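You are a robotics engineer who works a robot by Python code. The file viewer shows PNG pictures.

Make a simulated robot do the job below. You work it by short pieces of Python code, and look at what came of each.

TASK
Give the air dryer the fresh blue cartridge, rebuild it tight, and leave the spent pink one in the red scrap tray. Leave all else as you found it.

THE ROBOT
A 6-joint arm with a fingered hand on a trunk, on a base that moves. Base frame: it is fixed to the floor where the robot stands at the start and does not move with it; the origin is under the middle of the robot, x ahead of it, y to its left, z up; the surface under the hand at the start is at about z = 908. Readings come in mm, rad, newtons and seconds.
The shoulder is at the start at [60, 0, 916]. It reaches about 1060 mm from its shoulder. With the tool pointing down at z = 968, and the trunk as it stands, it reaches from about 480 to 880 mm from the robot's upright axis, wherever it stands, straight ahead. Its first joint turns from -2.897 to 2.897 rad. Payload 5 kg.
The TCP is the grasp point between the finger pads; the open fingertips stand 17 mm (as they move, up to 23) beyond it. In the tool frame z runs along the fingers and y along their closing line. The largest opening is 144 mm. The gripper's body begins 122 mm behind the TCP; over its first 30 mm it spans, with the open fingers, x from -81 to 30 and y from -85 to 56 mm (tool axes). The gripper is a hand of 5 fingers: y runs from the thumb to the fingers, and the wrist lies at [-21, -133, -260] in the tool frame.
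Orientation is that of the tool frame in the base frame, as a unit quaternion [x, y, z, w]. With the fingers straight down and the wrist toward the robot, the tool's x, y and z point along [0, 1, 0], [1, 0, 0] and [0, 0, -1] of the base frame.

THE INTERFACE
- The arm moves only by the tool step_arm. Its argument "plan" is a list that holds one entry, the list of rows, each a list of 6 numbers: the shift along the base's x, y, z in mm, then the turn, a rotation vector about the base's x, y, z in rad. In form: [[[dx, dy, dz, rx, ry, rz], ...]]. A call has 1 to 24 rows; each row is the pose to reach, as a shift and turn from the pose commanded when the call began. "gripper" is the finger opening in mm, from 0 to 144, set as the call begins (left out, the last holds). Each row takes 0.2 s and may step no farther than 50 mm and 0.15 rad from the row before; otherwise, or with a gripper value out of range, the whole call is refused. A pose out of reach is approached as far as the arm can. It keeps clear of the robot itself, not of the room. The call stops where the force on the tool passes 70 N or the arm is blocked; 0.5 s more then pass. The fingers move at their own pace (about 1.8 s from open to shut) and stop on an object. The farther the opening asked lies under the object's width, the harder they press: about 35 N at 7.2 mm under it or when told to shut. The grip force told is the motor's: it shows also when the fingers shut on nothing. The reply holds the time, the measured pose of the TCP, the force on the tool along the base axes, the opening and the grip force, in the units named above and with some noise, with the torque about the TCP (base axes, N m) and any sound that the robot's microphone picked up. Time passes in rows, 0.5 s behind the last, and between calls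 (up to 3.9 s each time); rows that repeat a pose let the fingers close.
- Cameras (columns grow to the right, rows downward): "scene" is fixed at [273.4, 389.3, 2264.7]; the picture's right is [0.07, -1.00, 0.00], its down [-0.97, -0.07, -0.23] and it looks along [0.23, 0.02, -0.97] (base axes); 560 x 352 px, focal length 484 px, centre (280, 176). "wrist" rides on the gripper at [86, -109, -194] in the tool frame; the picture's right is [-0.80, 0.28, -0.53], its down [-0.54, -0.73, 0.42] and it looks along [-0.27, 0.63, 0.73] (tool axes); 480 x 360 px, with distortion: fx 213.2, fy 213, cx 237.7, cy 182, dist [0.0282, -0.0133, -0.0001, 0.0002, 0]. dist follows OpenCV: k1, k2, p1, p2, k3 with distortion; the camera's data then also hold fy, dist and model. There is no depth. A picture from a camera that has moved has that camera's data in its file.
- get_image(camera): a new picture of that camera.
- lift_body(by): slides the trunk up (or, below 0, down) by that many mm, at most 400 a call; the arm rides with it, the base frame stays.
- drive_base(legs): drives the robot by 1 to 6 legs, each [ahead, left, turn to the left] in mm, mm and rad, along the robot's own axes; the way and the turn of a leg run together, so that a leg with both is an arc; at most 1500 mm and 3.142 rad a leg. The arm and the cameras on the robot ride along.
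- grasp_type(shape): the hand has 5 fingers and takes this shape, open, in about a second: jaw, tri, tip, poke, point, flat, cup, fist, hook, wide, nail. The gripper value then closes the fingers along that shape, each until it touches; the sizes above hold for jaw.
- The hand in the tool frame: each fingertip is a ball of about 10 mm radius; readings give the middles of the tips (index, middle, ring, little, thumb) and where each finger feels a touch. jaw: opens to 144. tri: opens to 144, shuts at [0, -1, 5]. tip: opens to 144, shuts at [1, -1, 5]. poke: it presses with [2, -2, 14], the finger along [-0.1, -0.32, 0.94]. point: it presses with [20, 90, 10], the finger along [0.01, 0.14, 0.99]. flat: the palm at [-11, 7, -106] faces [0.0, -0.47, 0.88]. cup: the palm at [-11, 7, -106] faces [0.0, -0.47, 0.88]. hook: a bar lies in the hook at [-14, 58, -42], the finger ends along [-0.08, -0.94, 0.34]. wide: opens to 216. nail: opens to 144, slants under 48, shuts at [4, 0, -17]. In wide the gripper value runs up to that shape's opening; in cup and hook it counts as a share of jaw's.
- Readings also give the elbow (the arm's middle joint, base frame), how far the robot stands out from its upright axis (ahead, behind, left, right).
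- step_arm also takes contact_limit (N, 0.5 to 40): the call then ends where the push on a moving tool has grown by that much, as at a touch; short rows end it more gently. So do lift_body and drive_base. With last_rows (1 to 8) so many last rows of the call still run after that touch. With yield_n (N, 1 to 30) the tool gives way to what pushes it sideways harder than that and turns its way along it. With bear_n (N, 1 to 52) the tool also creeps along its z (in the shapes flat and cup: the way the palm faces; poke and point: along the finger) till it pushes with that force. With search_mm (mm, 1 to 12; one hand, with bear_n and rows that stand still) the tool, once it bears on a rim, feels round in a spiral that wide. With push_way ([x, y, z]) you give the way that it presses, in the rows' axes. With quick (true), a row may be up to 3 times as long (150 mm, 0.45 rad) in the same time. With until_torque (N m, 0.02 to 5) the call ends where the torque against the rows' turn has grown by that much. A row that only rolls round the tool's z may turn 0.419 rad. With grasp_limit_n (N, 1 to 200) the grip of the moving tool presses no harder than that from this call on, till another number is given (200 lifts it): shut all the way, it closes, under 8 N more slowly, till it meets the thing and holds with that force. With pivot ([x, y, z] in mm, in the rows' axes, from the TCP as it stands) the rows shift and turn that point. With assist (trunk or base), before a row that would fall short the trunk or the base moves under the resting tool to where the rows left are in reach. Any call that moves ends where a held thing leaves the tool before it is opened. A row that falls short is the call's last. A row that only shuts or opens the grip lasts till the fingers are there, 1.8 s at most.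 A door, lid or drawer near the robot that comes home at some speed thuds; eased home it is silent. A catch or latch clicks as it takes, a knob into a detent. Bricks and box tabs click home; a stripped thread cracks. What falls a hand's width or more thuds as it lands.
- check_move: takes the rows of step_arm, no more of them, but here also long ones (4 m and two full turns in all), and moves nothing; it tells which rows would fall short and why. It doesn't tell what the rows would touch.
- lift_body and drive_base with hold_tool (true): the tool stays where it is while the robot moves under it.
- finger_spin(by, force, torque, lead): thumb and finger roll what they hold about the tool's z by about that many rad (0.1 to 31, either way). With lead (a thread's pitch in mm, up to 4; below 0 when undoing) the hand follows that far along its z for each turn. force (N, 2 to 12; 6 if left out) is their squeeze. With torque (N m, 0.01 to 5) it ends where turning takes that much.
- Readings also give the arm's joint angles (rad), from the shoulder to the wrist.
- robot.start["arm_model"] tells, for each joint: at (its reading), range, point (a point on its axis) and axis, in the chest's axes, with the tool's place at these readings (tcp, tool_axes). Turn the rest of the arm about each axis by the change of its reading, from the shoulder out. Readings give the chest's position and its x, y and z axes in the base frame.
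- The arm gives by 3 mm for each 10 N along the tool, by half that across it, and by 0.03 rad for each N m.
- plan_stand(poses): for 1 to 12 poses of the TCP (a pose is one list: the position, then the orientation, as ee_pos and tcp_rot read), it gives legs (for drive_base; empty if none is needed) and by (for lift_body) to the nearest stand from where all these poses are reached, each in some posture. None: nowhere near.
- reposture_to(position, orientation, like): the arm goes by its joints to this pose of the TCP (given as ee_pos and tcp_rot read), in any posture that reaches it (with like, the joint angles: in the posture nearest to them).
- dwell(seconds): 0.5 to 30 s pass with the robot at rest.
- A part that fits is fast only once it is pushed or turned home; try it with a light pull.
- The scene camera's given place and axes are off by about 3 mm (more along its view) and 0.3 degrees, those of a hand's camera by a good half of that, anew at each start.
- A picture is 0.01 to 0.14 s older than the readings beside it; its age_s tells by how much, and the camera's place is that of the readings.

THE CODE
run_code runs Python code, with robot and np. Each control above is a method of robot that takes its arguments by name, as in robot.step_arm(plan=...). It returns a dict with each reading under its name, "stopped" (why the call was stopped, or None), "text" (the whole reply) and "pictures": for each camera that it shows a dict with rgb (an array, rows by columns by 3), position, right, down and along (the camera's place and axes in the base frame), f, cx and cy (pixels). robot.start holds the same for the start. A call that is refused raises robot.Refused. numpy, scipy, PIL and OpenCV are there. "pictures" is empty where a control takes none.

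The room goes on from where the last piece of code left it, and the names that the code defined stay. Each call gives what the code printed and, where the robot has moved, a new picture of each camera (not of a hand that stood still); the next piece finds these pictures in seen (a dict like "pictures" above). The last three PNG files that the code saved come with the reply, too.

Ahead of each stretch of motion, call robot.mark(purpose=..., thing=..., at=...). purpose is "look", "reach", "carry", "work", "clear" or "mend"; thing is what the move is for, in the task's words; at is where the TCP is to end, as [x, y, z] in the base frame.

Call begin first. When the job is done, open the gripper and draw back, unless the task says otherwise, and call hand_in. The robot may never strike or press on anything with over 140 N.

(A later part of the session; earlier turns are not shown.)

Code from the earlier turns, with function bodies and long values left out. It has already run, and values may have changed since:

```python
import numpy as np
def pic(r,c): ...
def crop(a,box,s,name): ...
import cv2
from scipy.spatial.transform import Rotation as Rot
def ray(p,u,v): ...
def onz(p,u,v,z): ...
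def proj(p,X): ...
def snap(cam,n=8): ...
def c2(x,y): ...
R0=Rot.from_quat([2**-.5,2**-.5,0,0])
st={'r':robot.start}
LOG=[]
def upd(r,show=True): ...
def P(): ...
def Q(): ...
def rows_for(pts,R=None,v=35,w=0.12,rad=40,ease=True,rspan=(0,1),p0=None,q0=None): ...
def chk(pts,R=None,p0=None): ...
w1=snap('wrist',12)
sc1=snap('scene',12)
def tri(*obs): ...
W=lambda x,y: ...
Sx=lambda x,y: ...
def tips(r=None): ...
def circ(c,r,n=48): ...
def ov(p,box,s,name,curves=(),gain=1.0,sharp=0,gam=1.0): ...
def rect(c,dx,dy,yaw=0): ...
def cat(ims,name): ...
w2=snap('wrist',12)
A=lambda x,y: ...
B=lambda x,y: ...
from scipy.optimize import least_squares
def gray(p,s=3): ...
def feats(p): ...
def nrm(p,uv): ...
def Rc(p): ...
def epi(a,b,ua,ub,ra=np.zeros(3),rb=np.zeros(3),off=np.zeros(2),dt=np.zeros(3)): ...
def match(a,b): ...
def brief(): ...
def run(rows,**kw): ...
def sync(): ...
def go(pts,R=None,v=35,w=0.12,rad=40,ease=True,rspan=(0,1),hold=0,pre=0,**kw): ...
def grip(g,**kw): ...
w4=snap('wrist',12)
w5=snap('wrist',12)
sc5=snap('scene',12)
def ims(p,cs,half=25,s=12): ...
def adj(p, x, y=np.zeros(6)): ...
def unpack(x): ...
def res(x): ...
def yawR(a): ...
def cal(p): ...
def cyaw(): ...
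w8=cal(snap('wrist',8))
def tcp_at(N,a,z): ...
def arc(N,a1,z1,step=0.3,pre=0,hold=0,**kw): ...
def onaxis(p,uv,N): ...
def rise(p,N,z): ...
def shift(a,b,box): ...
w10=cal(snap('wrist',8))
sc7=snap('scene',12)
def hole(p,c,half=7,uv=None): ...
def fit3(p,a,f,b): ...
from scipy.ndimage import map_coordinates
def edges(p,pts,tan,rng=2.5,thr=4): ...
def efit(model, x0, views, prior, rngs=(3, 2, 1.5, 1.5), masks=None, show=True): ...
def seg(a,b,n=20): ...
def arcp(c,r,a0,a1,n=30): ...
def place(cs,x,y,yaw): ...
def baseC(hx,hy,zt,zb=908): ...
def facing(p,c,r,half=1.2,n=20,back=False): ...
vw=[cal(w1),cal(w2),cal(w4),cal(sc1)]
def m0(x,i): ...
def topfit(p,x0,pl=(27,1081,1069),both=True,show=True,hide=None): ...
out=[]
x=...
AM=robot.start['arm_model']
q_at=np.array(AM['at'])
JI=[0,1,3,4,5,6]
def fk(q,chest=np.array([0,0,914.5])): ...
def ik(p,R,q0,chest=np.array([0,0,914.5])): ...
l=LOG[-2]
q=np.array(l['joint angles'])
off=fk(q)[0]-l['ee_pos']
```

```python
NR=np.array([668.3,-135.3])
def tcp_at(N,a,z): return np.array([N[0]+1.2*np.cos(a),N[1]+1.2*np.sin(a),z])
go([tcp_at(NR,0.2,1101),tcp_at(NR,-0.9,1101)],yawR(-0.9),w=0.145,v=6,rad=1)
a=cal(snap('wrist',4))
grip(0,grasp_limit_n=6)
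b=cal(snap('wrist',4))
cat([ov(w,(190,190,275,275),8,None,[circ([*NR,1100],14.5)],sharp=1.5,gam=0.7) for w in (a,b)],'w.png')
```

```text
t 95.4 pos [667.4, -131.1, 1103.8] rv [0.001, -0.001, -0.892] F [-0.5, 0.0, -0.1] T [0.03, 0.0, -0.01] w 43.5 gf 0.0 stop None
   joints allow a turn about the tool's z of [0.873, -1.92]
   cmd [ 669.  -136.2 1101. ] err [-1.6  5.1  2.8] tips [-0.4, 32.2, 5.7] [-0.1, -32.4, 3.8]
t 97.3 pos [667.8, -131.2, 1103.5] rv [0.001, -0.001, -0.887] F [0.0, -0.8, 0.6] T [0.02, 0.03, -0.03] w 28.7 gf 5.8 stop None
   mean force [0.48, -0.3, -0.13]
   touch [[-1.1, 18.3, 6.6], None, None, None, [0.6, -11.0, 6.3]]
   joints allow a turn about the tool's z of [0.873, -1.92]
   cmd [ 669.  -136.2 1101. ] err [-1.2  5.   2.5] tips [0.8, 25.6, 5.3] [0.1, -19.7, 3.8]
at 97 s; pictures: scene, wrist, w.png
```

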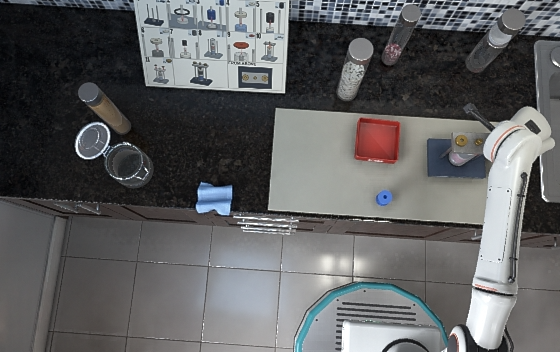

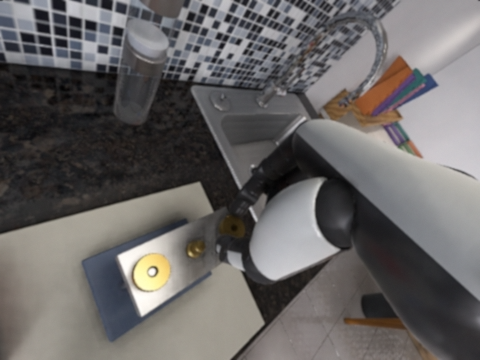

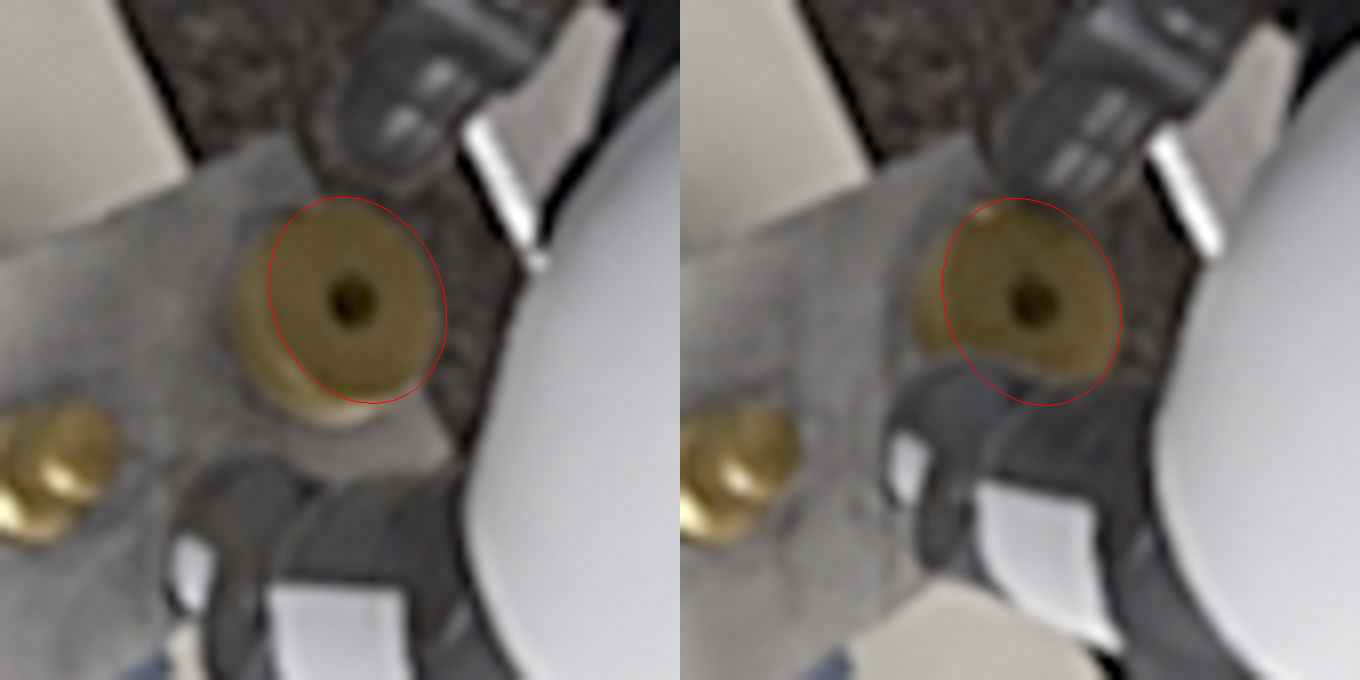

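```python
def resync(g=1.0):
    st['cp']=st['cp']+g*(P()-st['cp']); st['cq']=Rot.from_rotvec(g*(Q()*st['cq'].inv()).as_rotvec())*st['cq']
def touchc():
    t=[np.array(x) for x in st['r'].get('touch',[]) or [] if x is not None]
    if len(t)<2: return None
    c=np.mean(t,0); return c,P()+Q().apply(c)
resync(); NR=np.array([668.6,-135.3])
go([tcp_at(NR,-0.9,1100.3)],yawR(-0.9),v=4,pre=1,gripper=40)
grip(0); print(touchc())
robot.mark(purpose='work',thing='undo the right brass nut',at=[669,-135,1110])
r=arc(NR,0.9,1101.3,step=0.11,contact_limit=6); print(touchc())
b=cal(snap('wrist',4)); s=cal(snap('scene',8))
print(np.round([hole(s,[666,-43,1097],half=4)],2),shift(sc7,s,(423,133,440,146)))
ov(b,(160,130,275,275),8,'w.png',[circ([*NR,1100],14.5)],sharp=1.5,gam=0.7)
```

```text
t 99.2 pos [668.6, -135.0, 1100.5] rv [0.001, -0.001, -0.898] F [-0.9, -0.7, 0.6] T [0.02, 0.01, -0.01] w 41.5 gf 0.0 stop None
   joints allow a turn about the tool's z of [0.873, -1.92]
   cmd [ 669.3 -136.2 1100.3] err [-0.7  1.2  0.2] tips [-0.7, 31.1, 6.0] [0.1, -31.3, 4.2]
t 100.7 pos [668.7, -134.9, 1100.4] rv [0.003, 0.0, -0.9] F [-0.9, 0.4, -0.8] T [-0.02, -0.01, 0.0] w 22.6 gf 6.1 stop None
   mean force [-0.11, -0.07, 0.02]
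   touch [[-0.2, 14.1, 5.9], None, None, None, [0.8, -15.6, 4.6]]
   joints allow a turn about the tool's z of [0.873, -1.92]
   cmd [ 669.3 -136.2 1100.3] err [-0.6  1.3  0.1] tips [0.2, 21.7, 5.7] [0.1, -24.2, 3.7]
(array([ 0.3, -0.8,  5.2]), array([ 668.5, -134.1, 1095.2]))
t 105.9 pos [667.8, -135.0, 1100.0] rv [-0.003, -0.003, 0.903] F [-4.7, 2.0, -0.3] T [-0.01, 0.01, -0.05] w 22.0 gf 5.9 stop stopped in row 21: the force on the tool changed by as much as was asked; the commanded pose now lies on the row's line, as far along as the tool got
   touch [[1.2, 13.3, 5.8], None, None, None, [0.3, -15.0, 5.3]]
   joints allow a turn about the tool's z of [2.618, -0.175]
   stopped in row 21 the force on the tool changed by as much as was asked; the commanded pose now lies on the row's line, as far along as the tool got
   cmd [ 667.8 -135.  1100. ] err [0. 0. 0.] tips [1.2, 20.7, 5.9] [0.7, -25.6, 5.9]
(array([ 0.8, -0.8,  5.5]), array([ 666.7, -135.2, 1094.4]))
[[461.9 140.2]] [-0.05000000074505806, 0.019999999552965164]
at 106 s; pictures: scene, wrist, w.png
```

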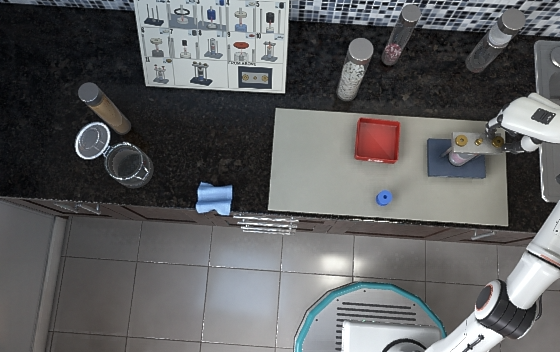

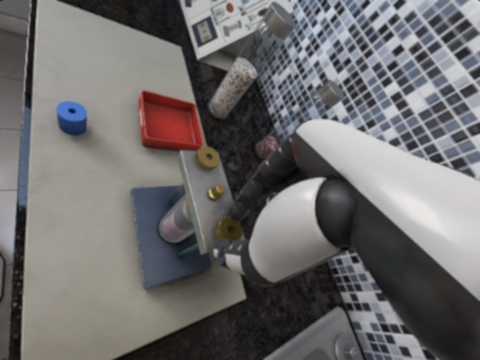

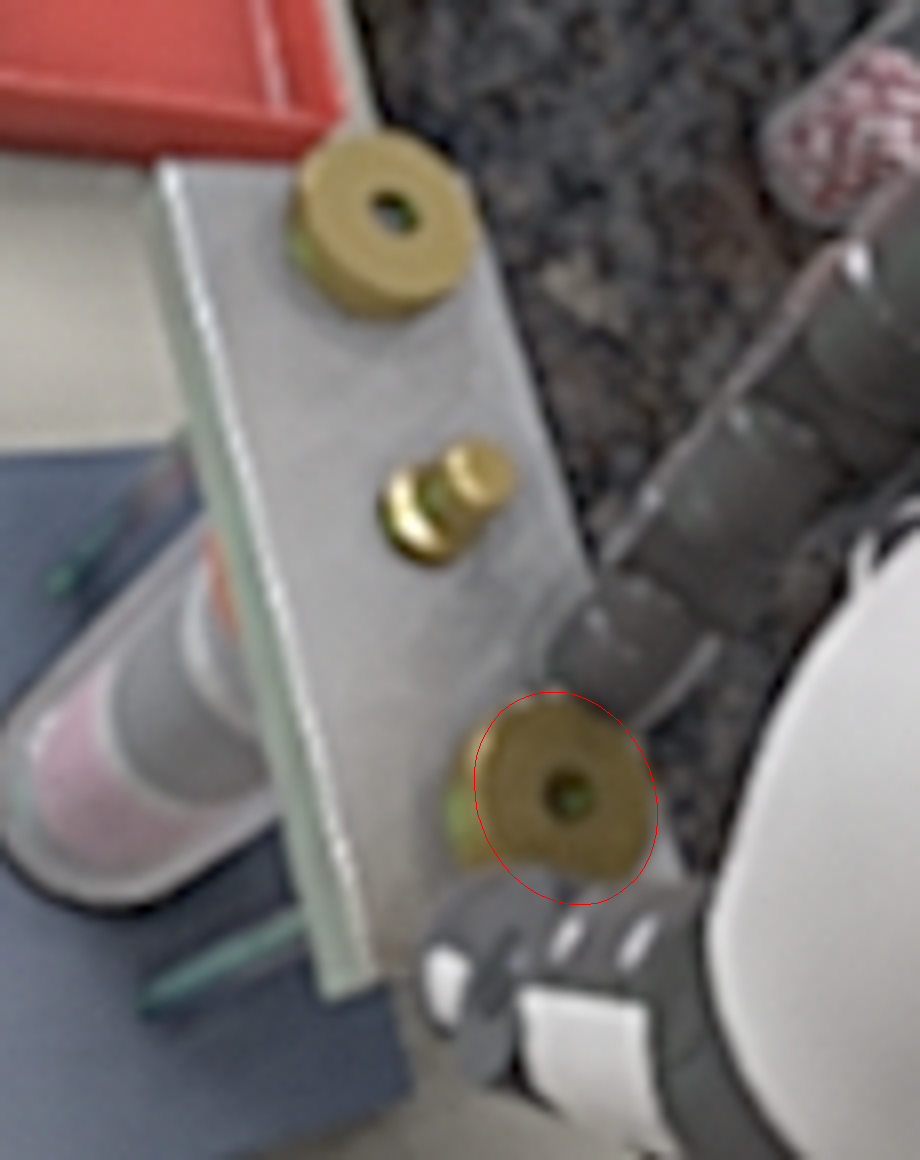

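```python
st['cp']=np.array([669.3,-134.5,1101.2]); st['cq']=yawR(0.9)
ADJ={'e':np.array([-1.1,0.9,0.]),'s':np.zeros(3)}
def tcp_at(N,a,z):
    s=np.clip((a+0.9)/1.8,0,1)
    return np.array([N[0]+1.2*np.cos(a),N[1]+1.2*np.sin(a),z])+ADJ['e']*s+ADJ['s']*(1-s)
_upd=upd
def line(tag):
    r=st['r']; tc=touchc(); Ft=Q().inv().apply(r['ft_force'])
    print(tag,'t',r['t'],'pos',P(),'err',P()-st['cp'],'Ftool',Ft,'Tz',r['ft_torque'][2],'w',r['width'],'touch',None if tc is None else tc[0],'' if tc is not None else [x for x in (r.get('touch') or []) if x],r['stopped'] or '',r.get('sound',''),r.get('heard',''))
import io,contextlib
def quiet(f,*a,**k):
    with contextlib.redirect_stdout(io.StringIO()): return f(*a,**k)
H=[]
def undo(N,z,dz,a0=-0.9,a1=0.9):
    r=quiet(arc,N,a0,z,step=0.2,pre=1,gripper=42); line('back')
    if r['stopped'] or np.linalg.norm(r['ft_force'])>4 or np.linalg.norm(P()-st['cp'])>3.5: return False
    a=cal(snap('wrist',4))
    r=quiet(grip,0); line('grip')
    if touchc() is None: return False
    b=cal(snap('wrist',4))
    r=quiet(arc,N,a1,z+dz,step=0.11); line('turn')
    c=cal(snap('wrist',4)); H.append((a,b,c))
    print('    holes',np.round([hole(p,[*N,z-1]) for p in (a,b,c)],2).tolist(),'z',[rise(p,N,z-1)[0] for p in (a,b,c)])
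    return not r['stopped'] and np.linalg.norm(r['ft_force'])<9 and touchc() is not None
z=1100.5
for i in range(4):
    if not undo(NR,z,0.8): break
    z+=0.35
cat([ov(H[i][0],(130,190,275,310),5,None,sharp=1.5,gam=0.7) for i in (0,-1)],'a.png')
cat([ov(H[i][2],(160,130,275,275),6,None,sharp=1.5,gam=0.7) for i in (0,-1)],'b.png')
```

```text
back t 110.5 pos [ 669.1 -136.6 1100.1] err [-0.2 -0.4 -0.4] Ftool [ 0.5 -0.8  0.6] Tz -0.02 w 43.3 touch None []   
grip t 112.0 pos [ 668.8 -136.9 1100.2] err [-0.5 -0.7 -0.3] Ftool [-0.9  0.2 -0.2] Tz 0.01 w 21.4 touch [ 0.6 -2.5  5.5]    
turn t 116.6 pos [ 668.9 -134.5 1101.1] err [ 0.7 -1.  -0.2] Ftool [ 4.1 -0.3  0.6] Tz -0.03 w 20.7 touch [ 0.3 -2.4  6.1]    
    holes [[232.54, 230.41], [232.11, 230.16], [231.38, 230.55]] z [1097.64, 1097.72, 1098.45]
back t 121.0 pos [ 669.4 -135.6 1101.1] err [0.1 0.6 0.2] Ftool [-0.7 -0.1  0.7] Tz 0.01 w 44.0 touch None []   
grip t 122.7 pos [ 669.5 -135.8 1101.3] err [0.2 0.4 0.5] Ftool [ 0.3 -0.5 -0.1] Tz -0.02 w 25.7 touch [-0.8 -1.8  5. ]    
turn t 127.4 pos [ 668.1 -133.9 1100.4] err [-0.1 -0.4 -1.2] Ftool [ 1.5 -0.8  1. ] Tz -0.01 w 24.2 touch [ 0.2 -1.8  5. ]    
    holes [[232.38, 230.11], [232.14, 229.74], [232.02, 230.49]] z [1099.04, 1099.24, 1100.58]
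back t 131.7 pos [ 670.  -135.8 1101.2] err [0.7 0.4 0. ] Ftool [ 0.5  0.3 -0.4] Tz -0.02 w 39.2 touch None []   
grip t 133.0 pos [ 669.8 -135.8 1101. ] err [ 0.5  0.4 -0.2] Ftool [ 0.8 -0.3  0.4] Tz -0.04 w 23.4 touch [-0.2 -2.   5.2]    
turn t 137.6 pos [ 667.7 -132.7 1102.1] err [-0.5  0.8  0.1] Ftool [ 2.5 -0.3  0.4] Tz -0.05 w 24.7 touch [ 0.3 -2.7  5. ]    
    holes [[232.36, 230.9], [232.22, 230.54], [232.18, 230.72]] z [1099.25, 1099.21, 1101.03]
back t 141.5 pos [ 668.5 -136.7 1100.5] err [-0.8 -0.5 -1. ] Ftool [ 1.1  0.4 -0. ] Tz 0.01 w 41.7 touch None []   
grip t 143.0 pos [ 668.4 -137.1 1100.7] err [-0.9 -0.9 -0.8] Ftool [-0.8  0.   0.2] Tz 0.04 w 23.3 touch [ 0.3 -1.8  4.9]    
turn t 147.6 pos [ 667.5 -133.  1101.2] err [-0.7  0.5 -1.1] Ftool [ 2.  -0.7 -0.1] Tz -0.08 w 24.5 touch [ 0.  -2.6  5.1]    
    holes [[232.71, 230.28], [232.36, 230.31], [231.76, 230.78]] z [1099.41, 1099.52, 1100.01]
at 148 s; pictures: scene, wrist, a.png, b.png
```

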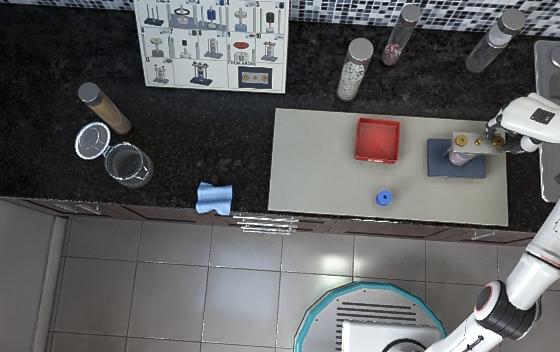

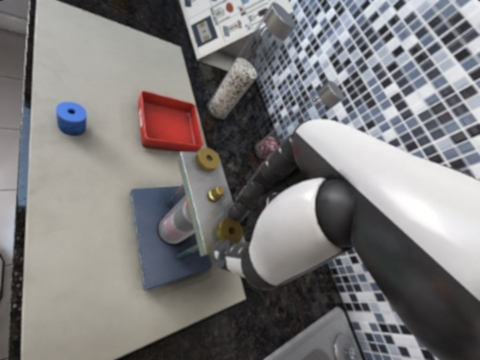

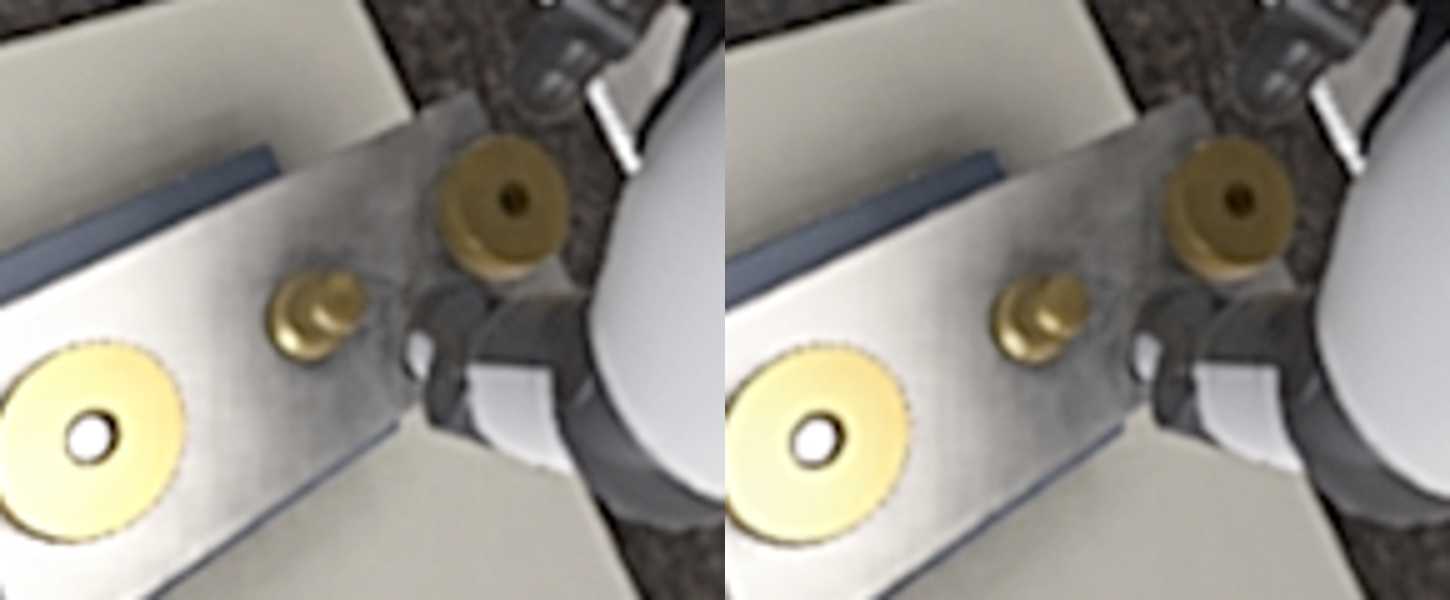

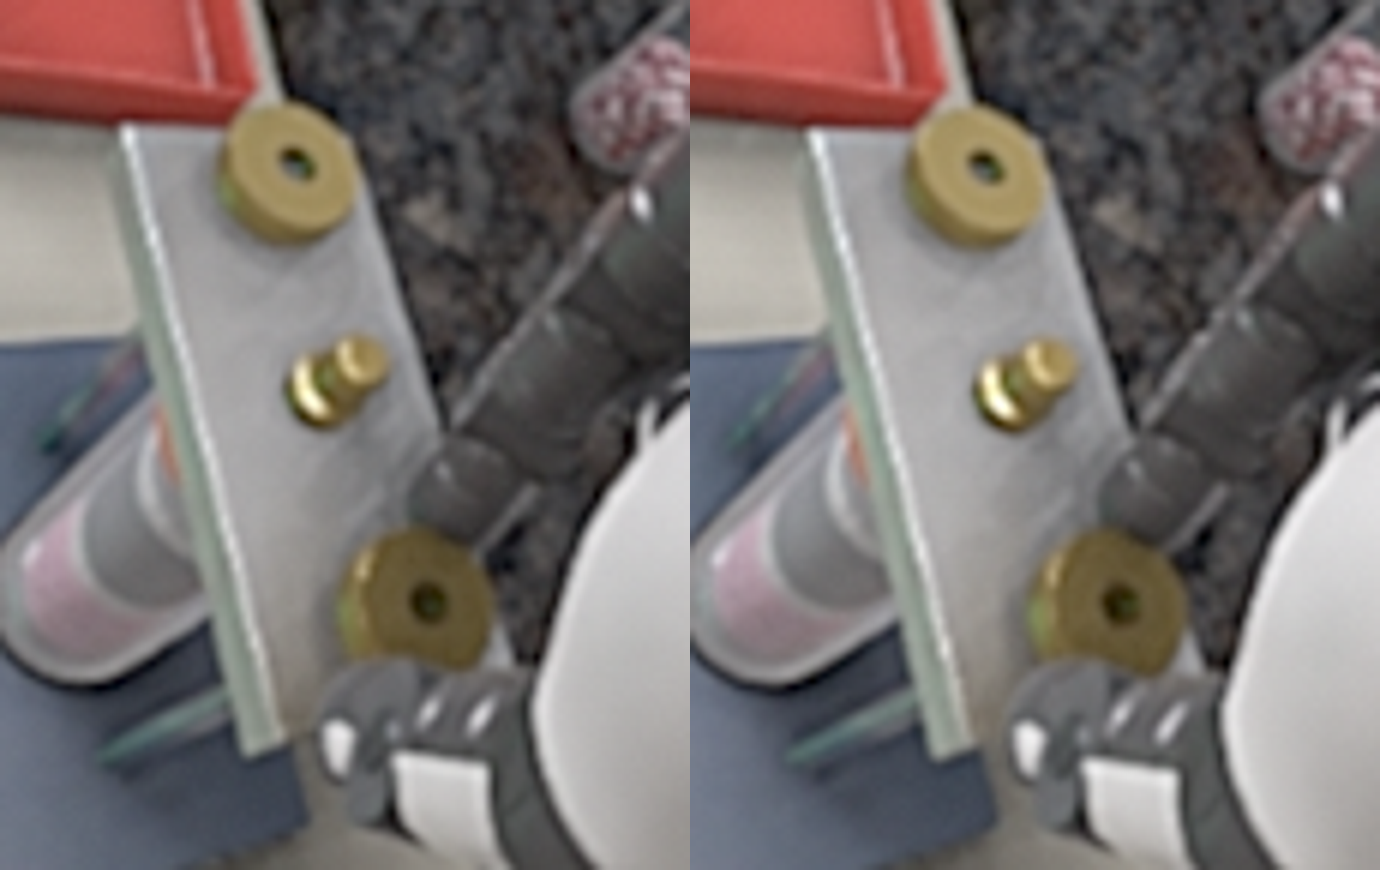

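```python
ADJ['e']=np.array([-1.6,1.2,0.]); ADJ['s']=np.array([0.2,0.3,0.])
def undo(N,z,dz,a0=-1.1,a1=1.0,step=0.115):
    r=quiet(arc,N,a0,z,step=0.21,pre=1,gripper=41)
    e0=P()-st['cp']; F0=np.linalg.norm(r['ft_force']); t0=[x for x in (r.get('touch') or []) if x]
    if r['stopped'] or F0>3 or np.linalg.norm(e0)>3.5 or t0: line('back'); return False
    a=cal(snap('wrist',3))
    r=quiet(arc,N,a1,z+dz,step=step,pre=1,gripper=0)
    c=cal(snap('wrist',3)); H.append((a,None,c))
    ha,hc=hole(a,[*N,z-1]),hole(c,[*N,z-1]); tc=touchc(); Ft=Q().inv().apply(r['ft_force'])
    print(len(H),'z',round(z,1),'e0',e0,'e1',P()-st['cp'],'Ft',Ft,'Tz',r['ft_torque'][2],'touch',None if tc is None else tc[0],'holes',np.array(ha),np.array(hc),'top',round(onaxis(a,ha,N)[0],1),round(onaxis(c,hc,N)[0],1),r['stopped'] or '',[ (k,r[k]) for k in r if 'sound' in k or 'hear' in k])
    st['Fz']=Ft[2]
    return not r['stopped'] and np.linalg.norm(Ft[:2])<7 and tc is not None
z=1100.7
for i in range(5):
    if not undo(NR,z,3.0): break
    z+=0.33
cat([ov(H[i][0],(130,190,275,310),5,None,sharp=1.5,gam=0.7) for i in (4,-1)],'a.png')
cat([ov(H[i][2],(160,130,275,275),6,None,sharp=1.5,gam=0.7) for i in (4,-1)],'b.png')
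```

```text
5 z 1100.7 e0 [ 2.3  1.2 -1.2] e1 [-0.4  0.8 -2.1] Ft [4.2 0.4 4.1] Tz -0.01 touch [ 0.2 -1.7  5.2] holes [234.5 230.2] [232.5 230.4] top 1099.8 1100.8  []
6 z 1101.0 e0 [ 0.7  1.6 -1.6] e1 [-0.2 -0.  -2.7] Ft [ 4.6 -0.5  4.4] Tz -0.01 touch [-1.1 -1.8  5.2] holes [234.3 229.8] [233.1 231.5] top 1100.7 1100.3  []
7 z 1101.4 e0 [-0.9 -0.7  0.5] e1 [-0.3 -0.7 -0.3] Ft [-0.1 -0.5 -0.7] Tz 0.01 touch [-0.8 -1.8  5.6] holes [232.2 230.2] [232.4 230.5] top 1099.9 1101.7  []
8 z 1101.7 e0 [ 0.4  1.2 -0.5] e1 [-1.1 -0.6 -1.3] Ft [0.7 0.2 0.4] Tz -0.02 touch [ 0.1 -1.   4.7] holes [233.2 229.3] [232.7 229.8] top 1102.2 1102.2  []
9 z 1102.0 e0 [-0.2 -1.3 -1.1] e1 [-0.5 -2.1 -0.5] Ft [-0.   0.4  0. ] Tz 0.02 touch [ 0.9 -1.   5.2] holes [233.5 229.3] [234.3 229.6] top 1101.5 1106.9  []
at 200 s; pictures: scene, wrist, a.png, b.png
```

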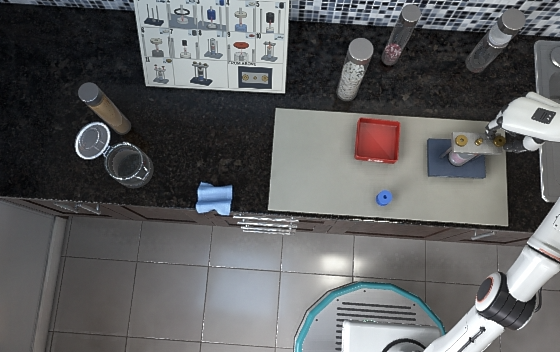

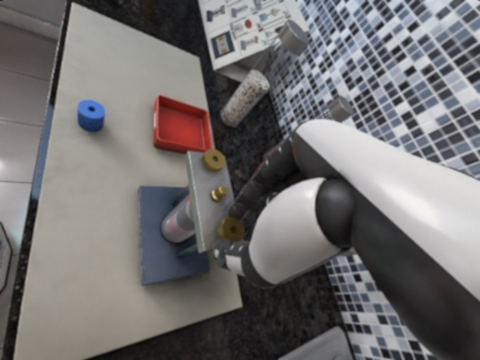

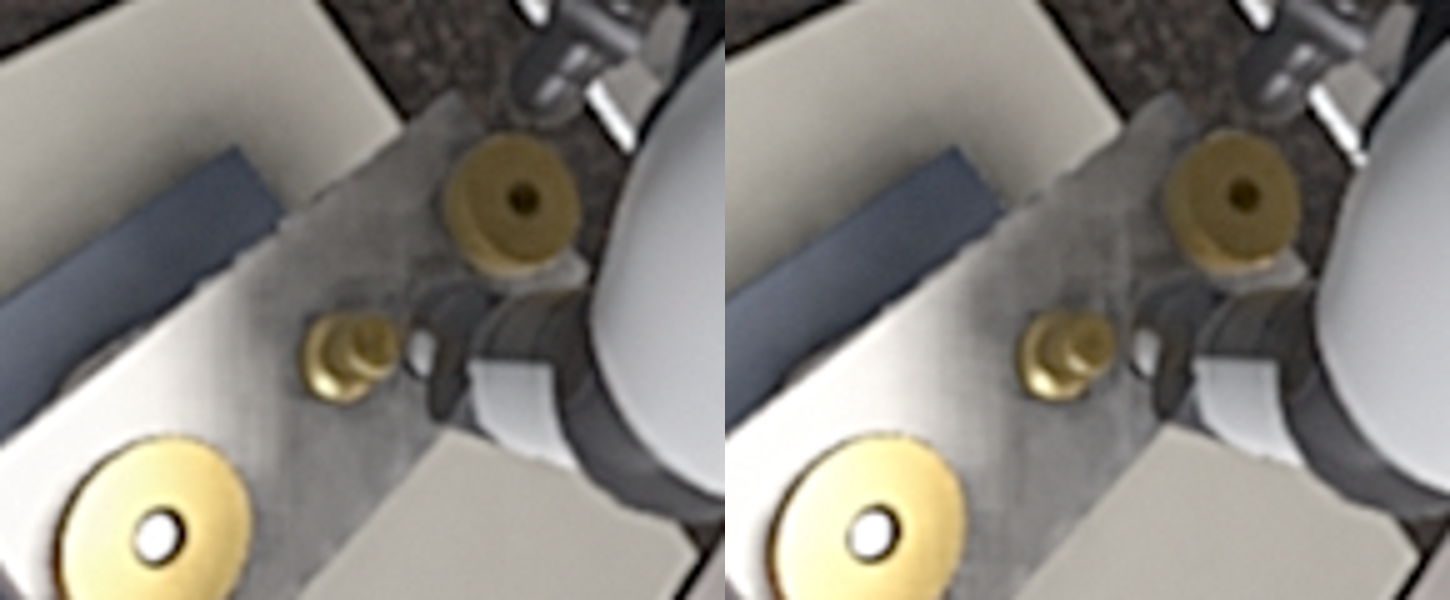

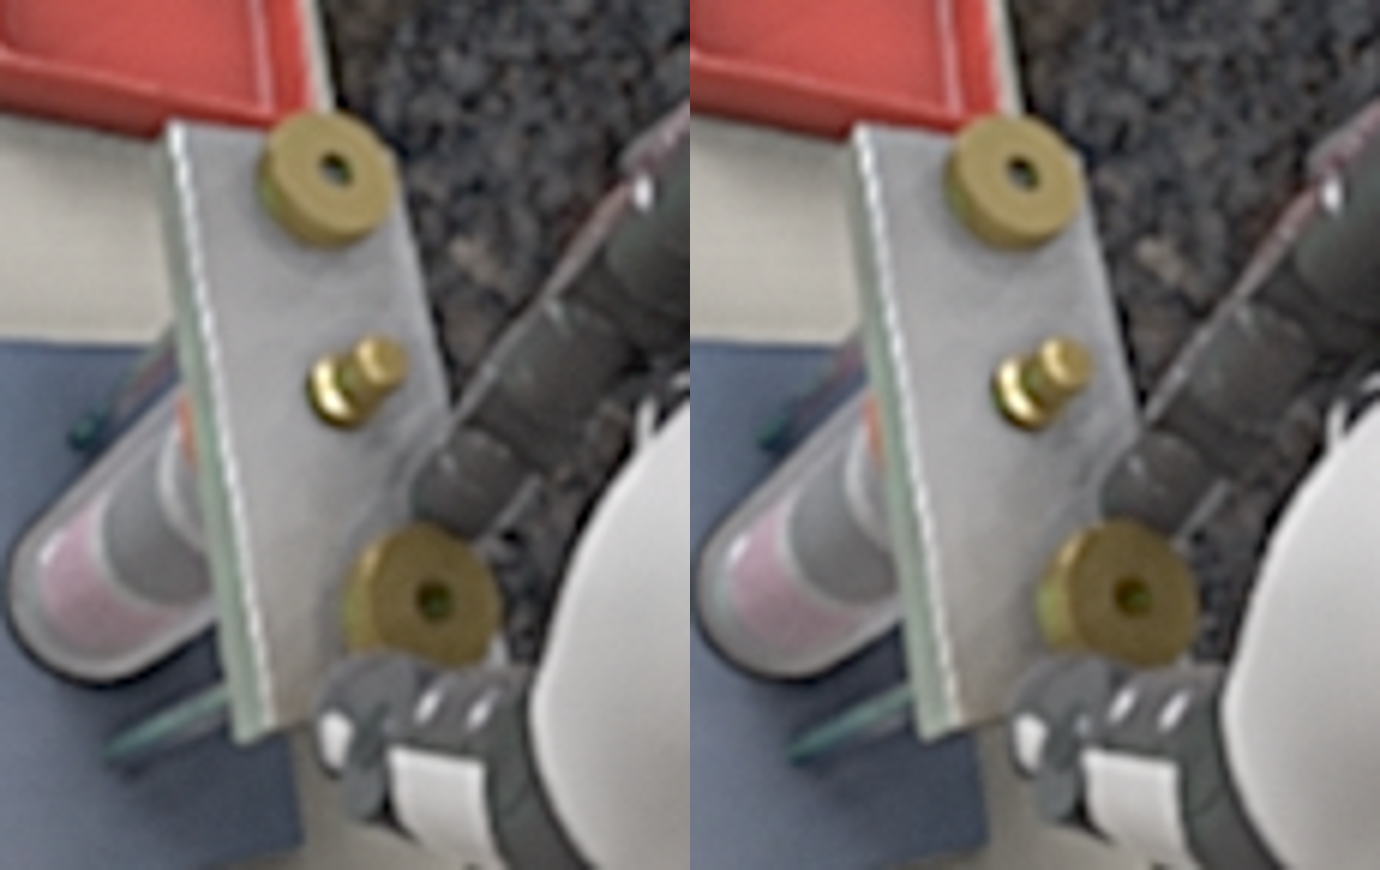

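```python
robot.mark(purpose='carry',thing='right brass nut to the mat',at=[545,-200,925])
c=st['cp'].copy(); print(c)
r=go([c+[0,0,20]],yawR(0.85),v=5,contact_limit=3)
p=cal(snap('wrist',8))
ov(p,(160,160,275,275),9,'w.png',sharp=1.5,gam=0.7)
print(robot.check_move(plan=[rows_for([[560,-195,1125],[545,-200,922]],R0,v=80,w=.3,p0=st['cp'],q0=st['cq'])])['text'])
```

```text
[ 667.6 -133.1 1105. ]
t 201.9 pos [667.1, -136.0, 1123.4] rv [-0.006, -0.003, 0.853] F [0.9, 0.2, -0.4] T [-0.02, -0.04, 0.0] w 23.1 gf 6.2 stop None
   touch [[-0.5, 13.0, 6.4], None, None, None, [1.1, -16.1, 3.9]]
   joints allow a turn about the tool's z of [2.443, 0.0]
   cmd [ 667.6 -133.1 1125. ] err [-0.5 -2.9 -1.6] tips [-0.2, 20.3, 5.6] [-0.9, -24.0, 4.2]
every row is in reach
fingertips at the last pose, as now bent (base frame): [[565.0, -201.0, 916.0], [542.0, -212.0, 1005.0], [538.0, -236.0, 1015.0], [538.0, -252.0, 1022.0], [520.0, -200.0, 918.0]]
at 202 s; pictures: scene, wrist, w.png
```

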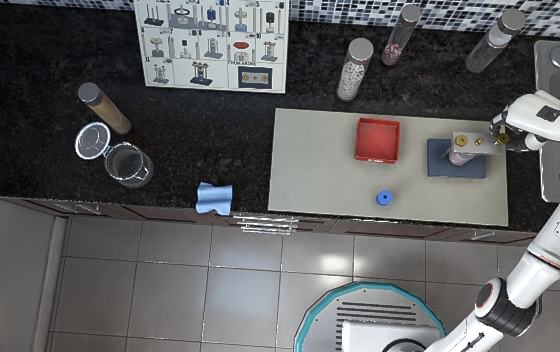

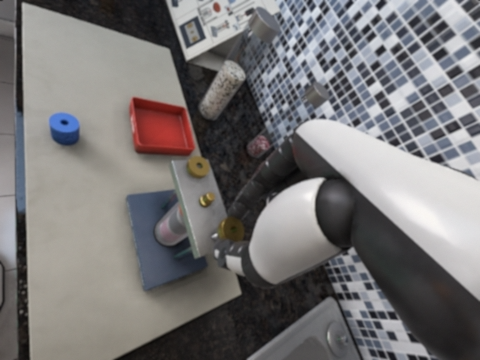

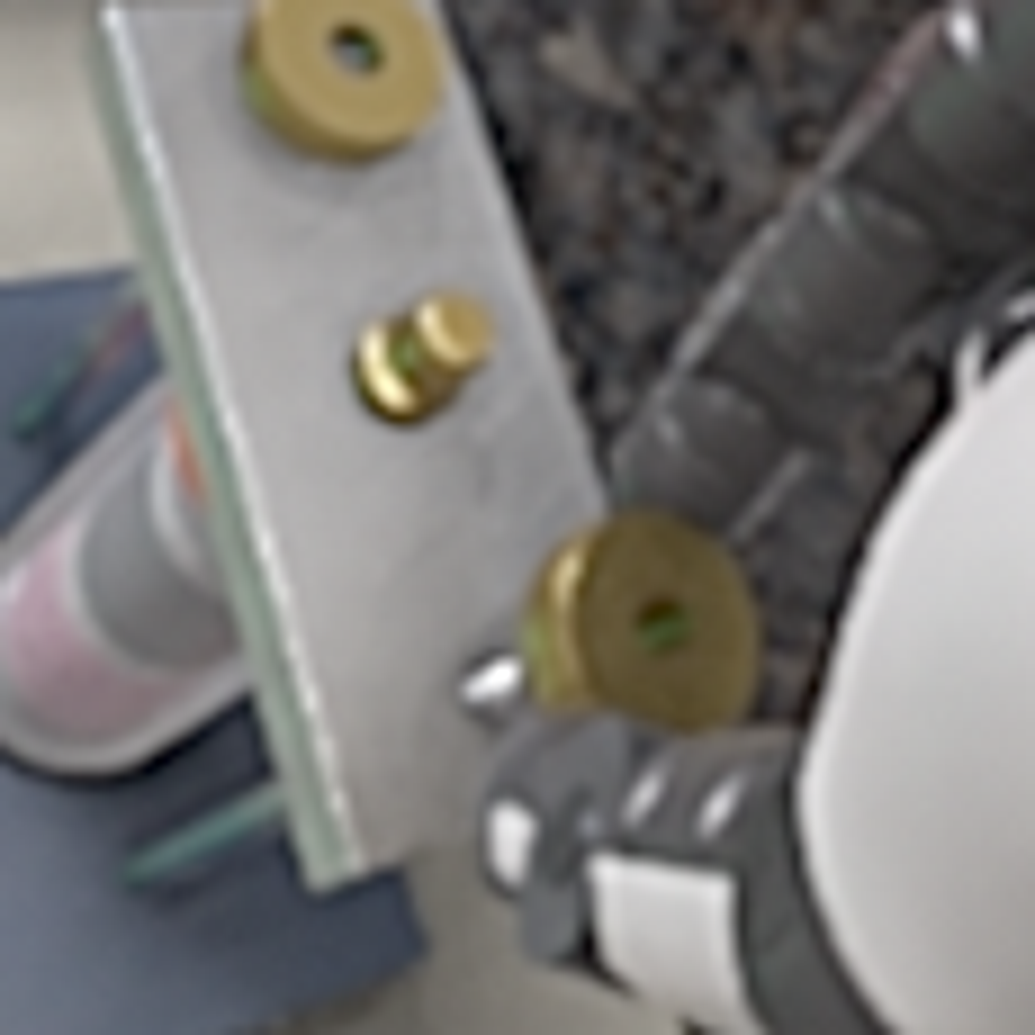

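```python
PK={}
go([[550,-200,1135],[545,-200,940]],R0,v=40,rad=90,rspan=(0,0.7))
p=cal(snap('wrist',6))
r=go([[545,-200,918]],R0,v=4,ease=False,contact_limit=2)
q=cal(snap('wrist',6))
cat([ov(w,(190,190,275,275),8,None,sharp=1.5,gam=0.7) for w in (p,q)],'w.png')
```

```text
t 205.8 pos [545.5, -201.4, 941.1] rv [-0.01, 0.001, 0.003] F [0.7, 0.4, -0.3] T [0.02, -0.01, -0.03] w 22.7 gf 6.3 stop None
   touch [[0.0, 13.0, 5.8], None, None, None, [1.6, -15.9, 3.9]]
   joints allow a turn about the tool's z of [2.967, -1.571]
   cmd [ 545. -200.  940.] err [ 0.5 -1.4  1.1] tips [0.2, 21.4, 6.0] [-0.9, -24.0, 4.2]
t 207.5 pos [544.7, -201.6, 927.9] rv [-0.01, 0.001, 0.0] F [-0.3, -0.4, -0.5] T [0.01, 0.0, -0.02] w 22.7 gf 6.1 stop stopped in row 6: the force on the tool changed by as much as was asked; the commanded pose now lies on the row's line, as far along as the tool got
   touch [[-0.2, 13.5, 5.9], None, None, None, [0.2, -16.1, 3.7]]
   joints allow a turn about the tool's z of [2.967, -1.571]
   stopped in row 6 the force on the tool changed by as much as was asked; the commanded pose now lies on the row's line, as far along as the tool got
   cmd [ 544.7 -201.6  927.9] err [0. 0. 0.] tips [0.2, 21.4, 6.0] [-0.9, -24.0, 4.2]
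at 207 s; pictures: scene, wrist, w.png
```

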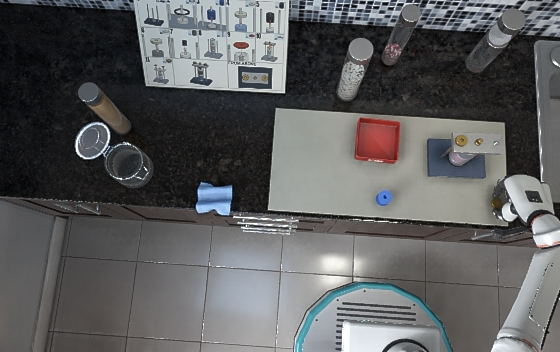

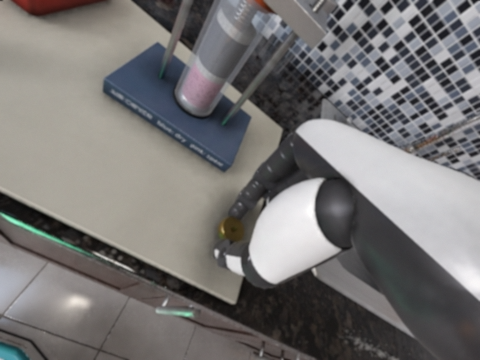

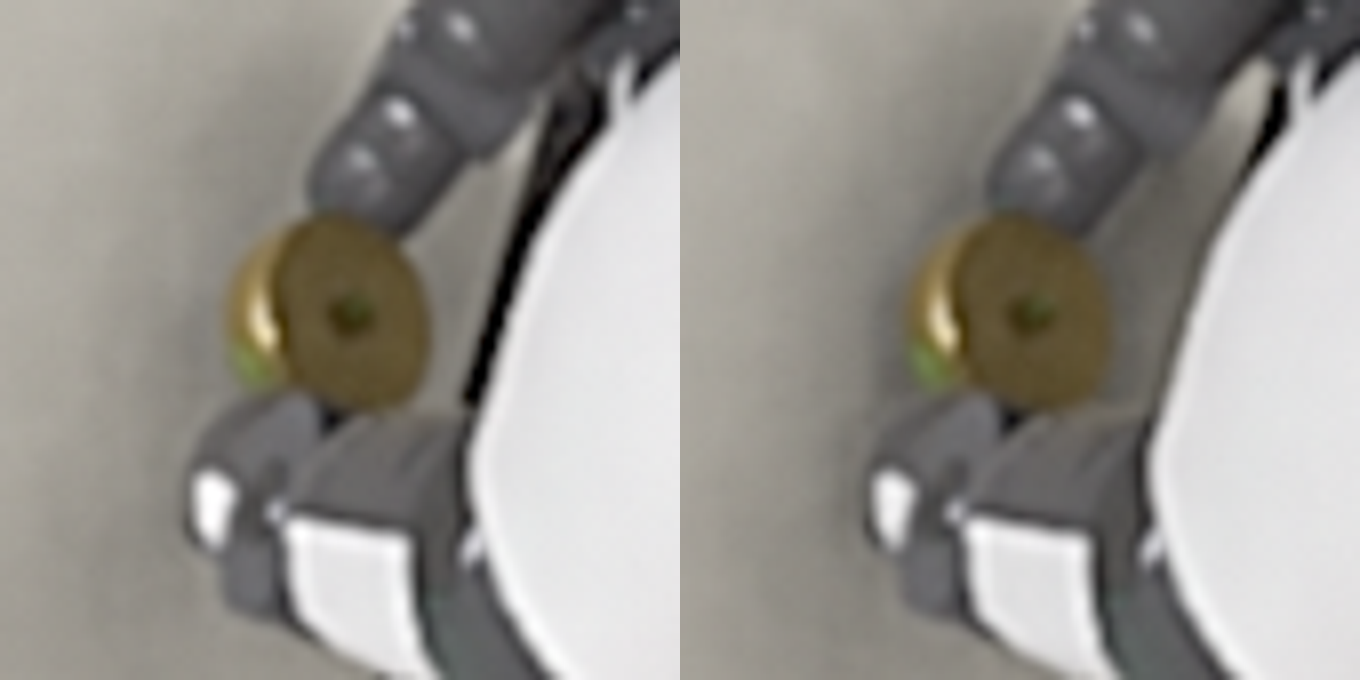

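```python
ws=cal(snap('wrist',16))
C=np.array([667.0,-89.3]); DY=0.037
def axc(z,r): return circ([*C,z],r)
ov(ws,(90,0,340,180),6,'w.png',sharp=1.5)
ov(ws,(150,0,330,140),8,'v.png',[axc(922,25),axc(930,19),axc(972,19),axc(1012,19),axc(1064,25)]+[seg([*(C+s*46*np.array([-np.sin(DY),np.cos(DY)])),922],[*(C+s*46*np.array([-np.sin(DY),np.cos(DY)])),1093]) for s in(1,-1)],sharp=1.5)
```

```text
at 207 s; pictures: w.png, v.png
```

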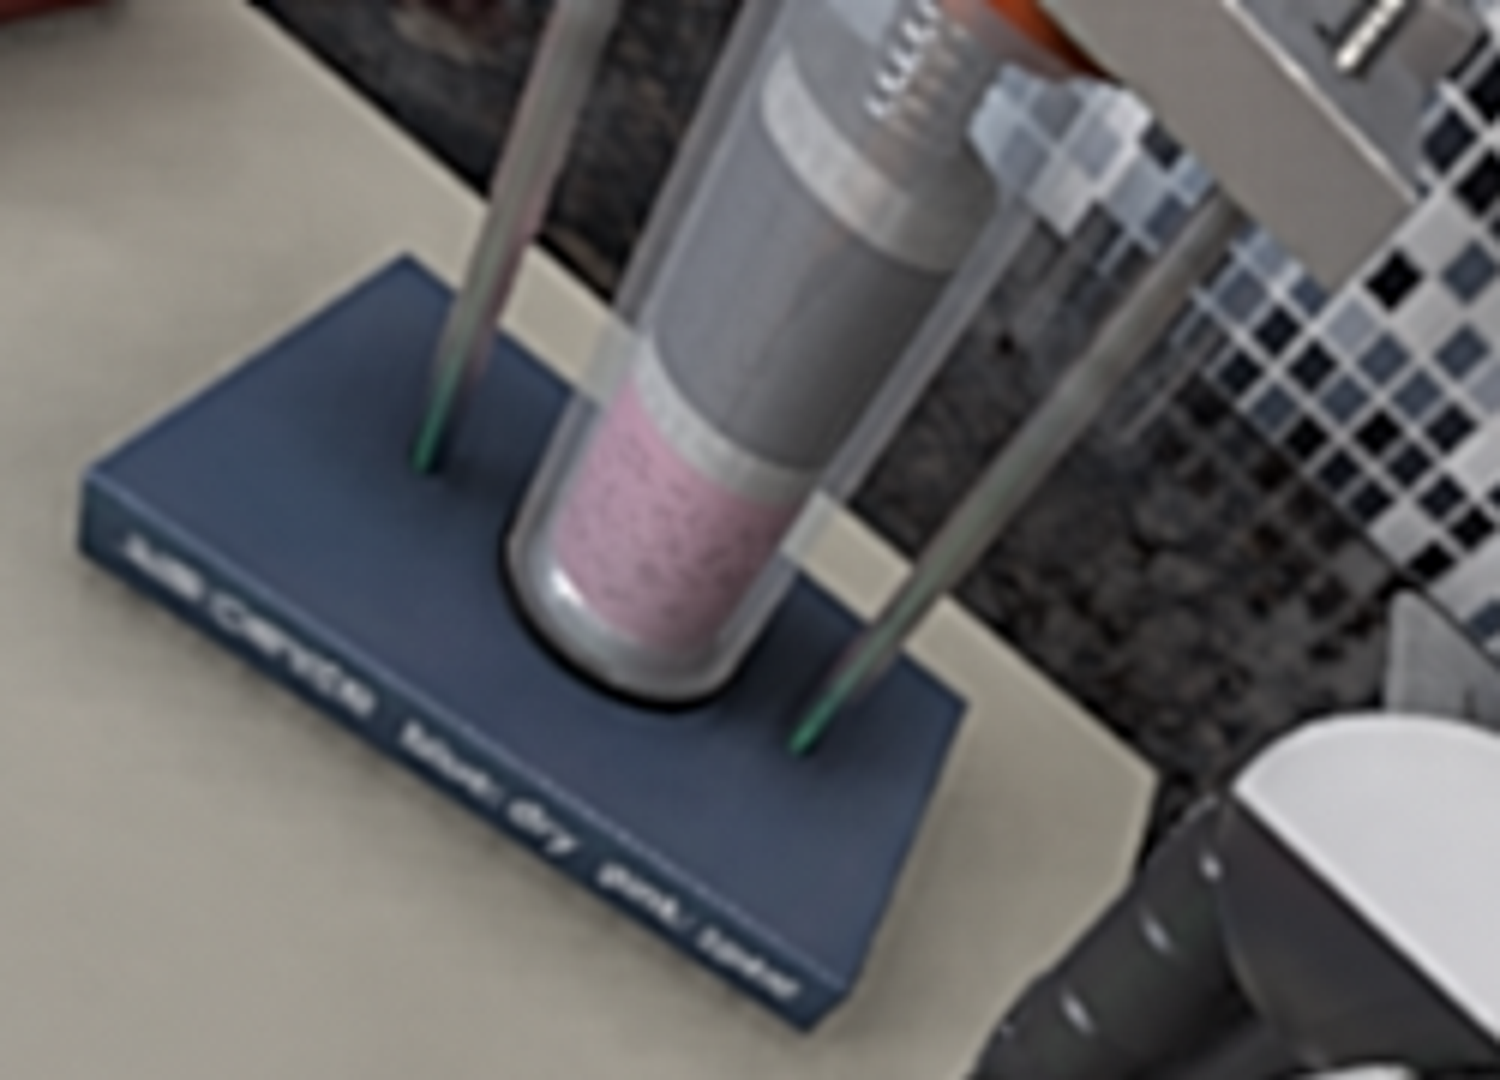

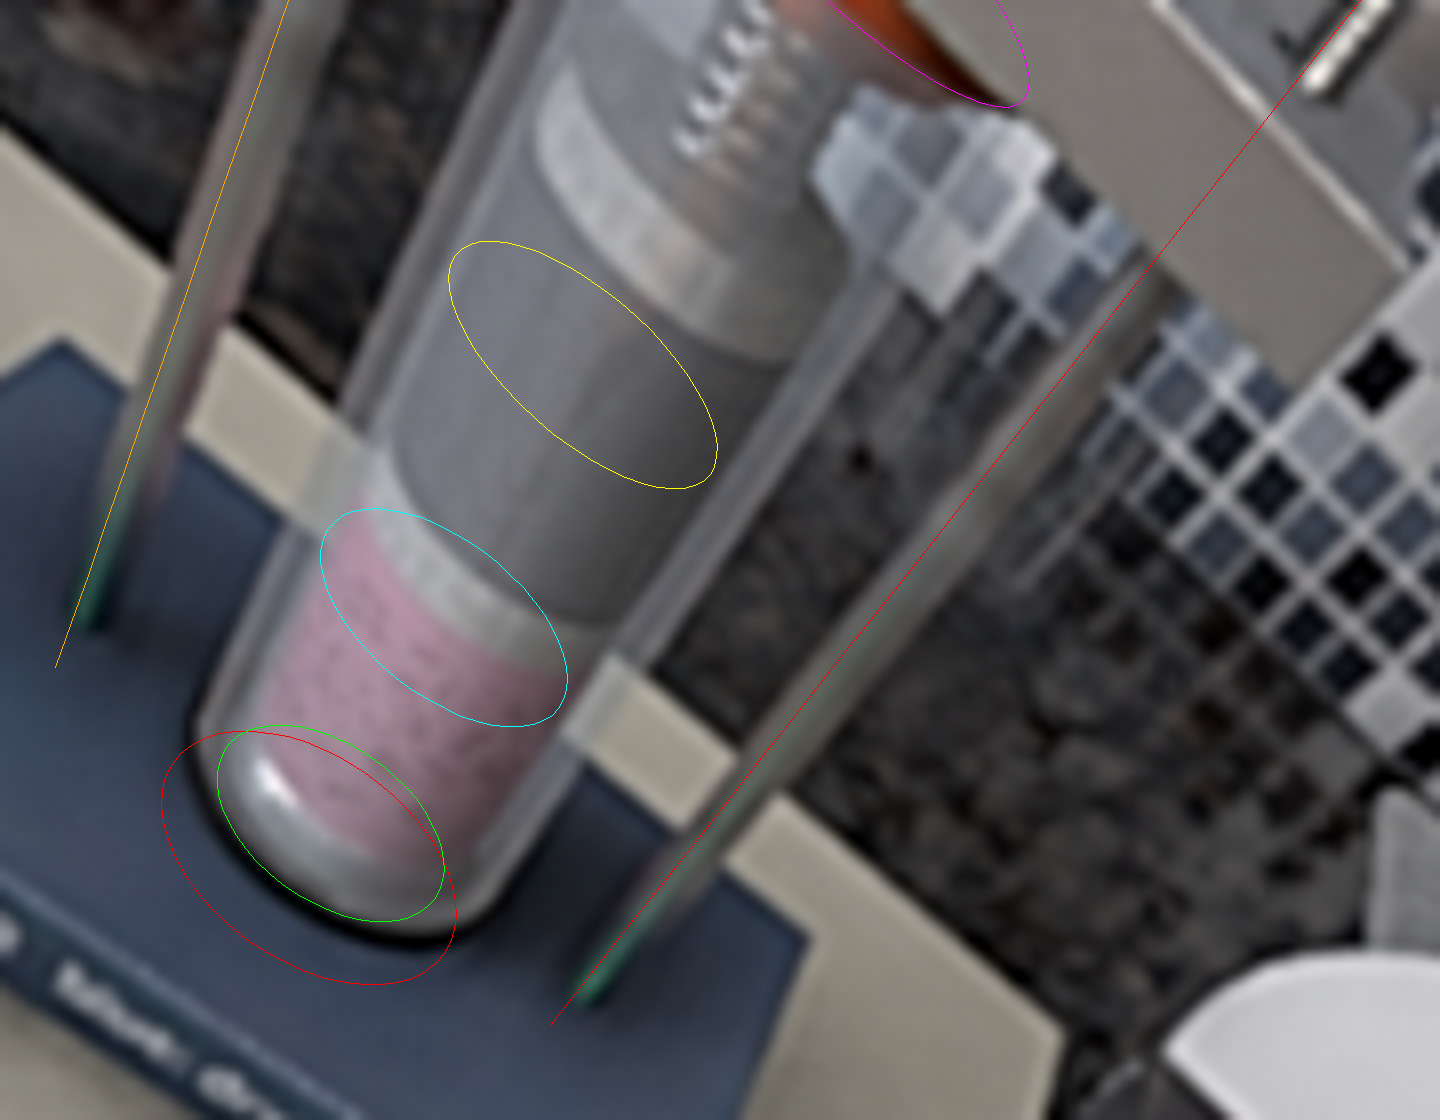

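```python
G=lambda x,y:(90+x/6,y/6)
def res_b(x):
    cx,cy,yaw,hx,hy,zt,zb=x
    M=place([np.array([[-hx,hy,zt],[-hx,hy,zb],[-hx,-hy,zt],[-hx,-hy,zb],[hx,hy,zt],[hx,-hy,zt],[0,46,zt],[0,-46,zt]])],cx,cy,yaw)[0]
    o=np.array([G(*q) for q in [(88,473),(80,548),(852,988),(808,1032),(408,253),(968,702),(424,466),(799,746)]])
    return np.r_[(proj(ws,M)-o).ravel()/0.4,(cx-667.5)/1.5,(cy+89.3)/1.5]
s=least_squares(res_b,[667,-89,0.03,55,80,928,910]); print(s.x.round(3).tolist(),s.fun)
C=s.x[:2].copy()
def oncyl(p,uv,c,r):
    o,d=ray(p,*uv); oc=o[:2]-c; a=d[:2]@d[:2]; b=2*oc@d[:2]; cc=oc@oc-r*r; t=(-b-np.sqrt(max(0,b*b-4*a*cc)))/(2*a); return round(float((o+t*d)[2]),1)
for n,q,r in [('ring',(585,672),25),('pink bot',(605,622),19),('pink top',(695,465),19),('carb bot',(715,438),19),('carb top',(842,226),19),('disc top',(866,180),19),('spring bot',(915,148),9)]:
    print(n,oncyl(ws,G(*q),C,r))
ov(ws,(150,0,330,140),8,'v.png',[axc(932,25),axc(941,19),axc(982,19),axc(989,19),axc(1029,19),axc(1036,19),axc(1038,9),axc(1064,25)],sharp=1.5)
```

```text
[667.888, -90.552, 0.028, 53.657, 78.796, 932.081, 914.466] [ 0.5 -0.4  0.2  0.3 -0.5  1.7 -0.  -0.5 -0.8  0.3  0.1 -0.1 -0.  -0.7  0.2 -0.7  0.3 -0.8]
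ring 934.7
pink bot 943.1
pink top 983.2
carb bot 989.6
carb top 1029.7
disc top 1036.7
spring bot 1040.2
at 207 s; pictures: v.png
```

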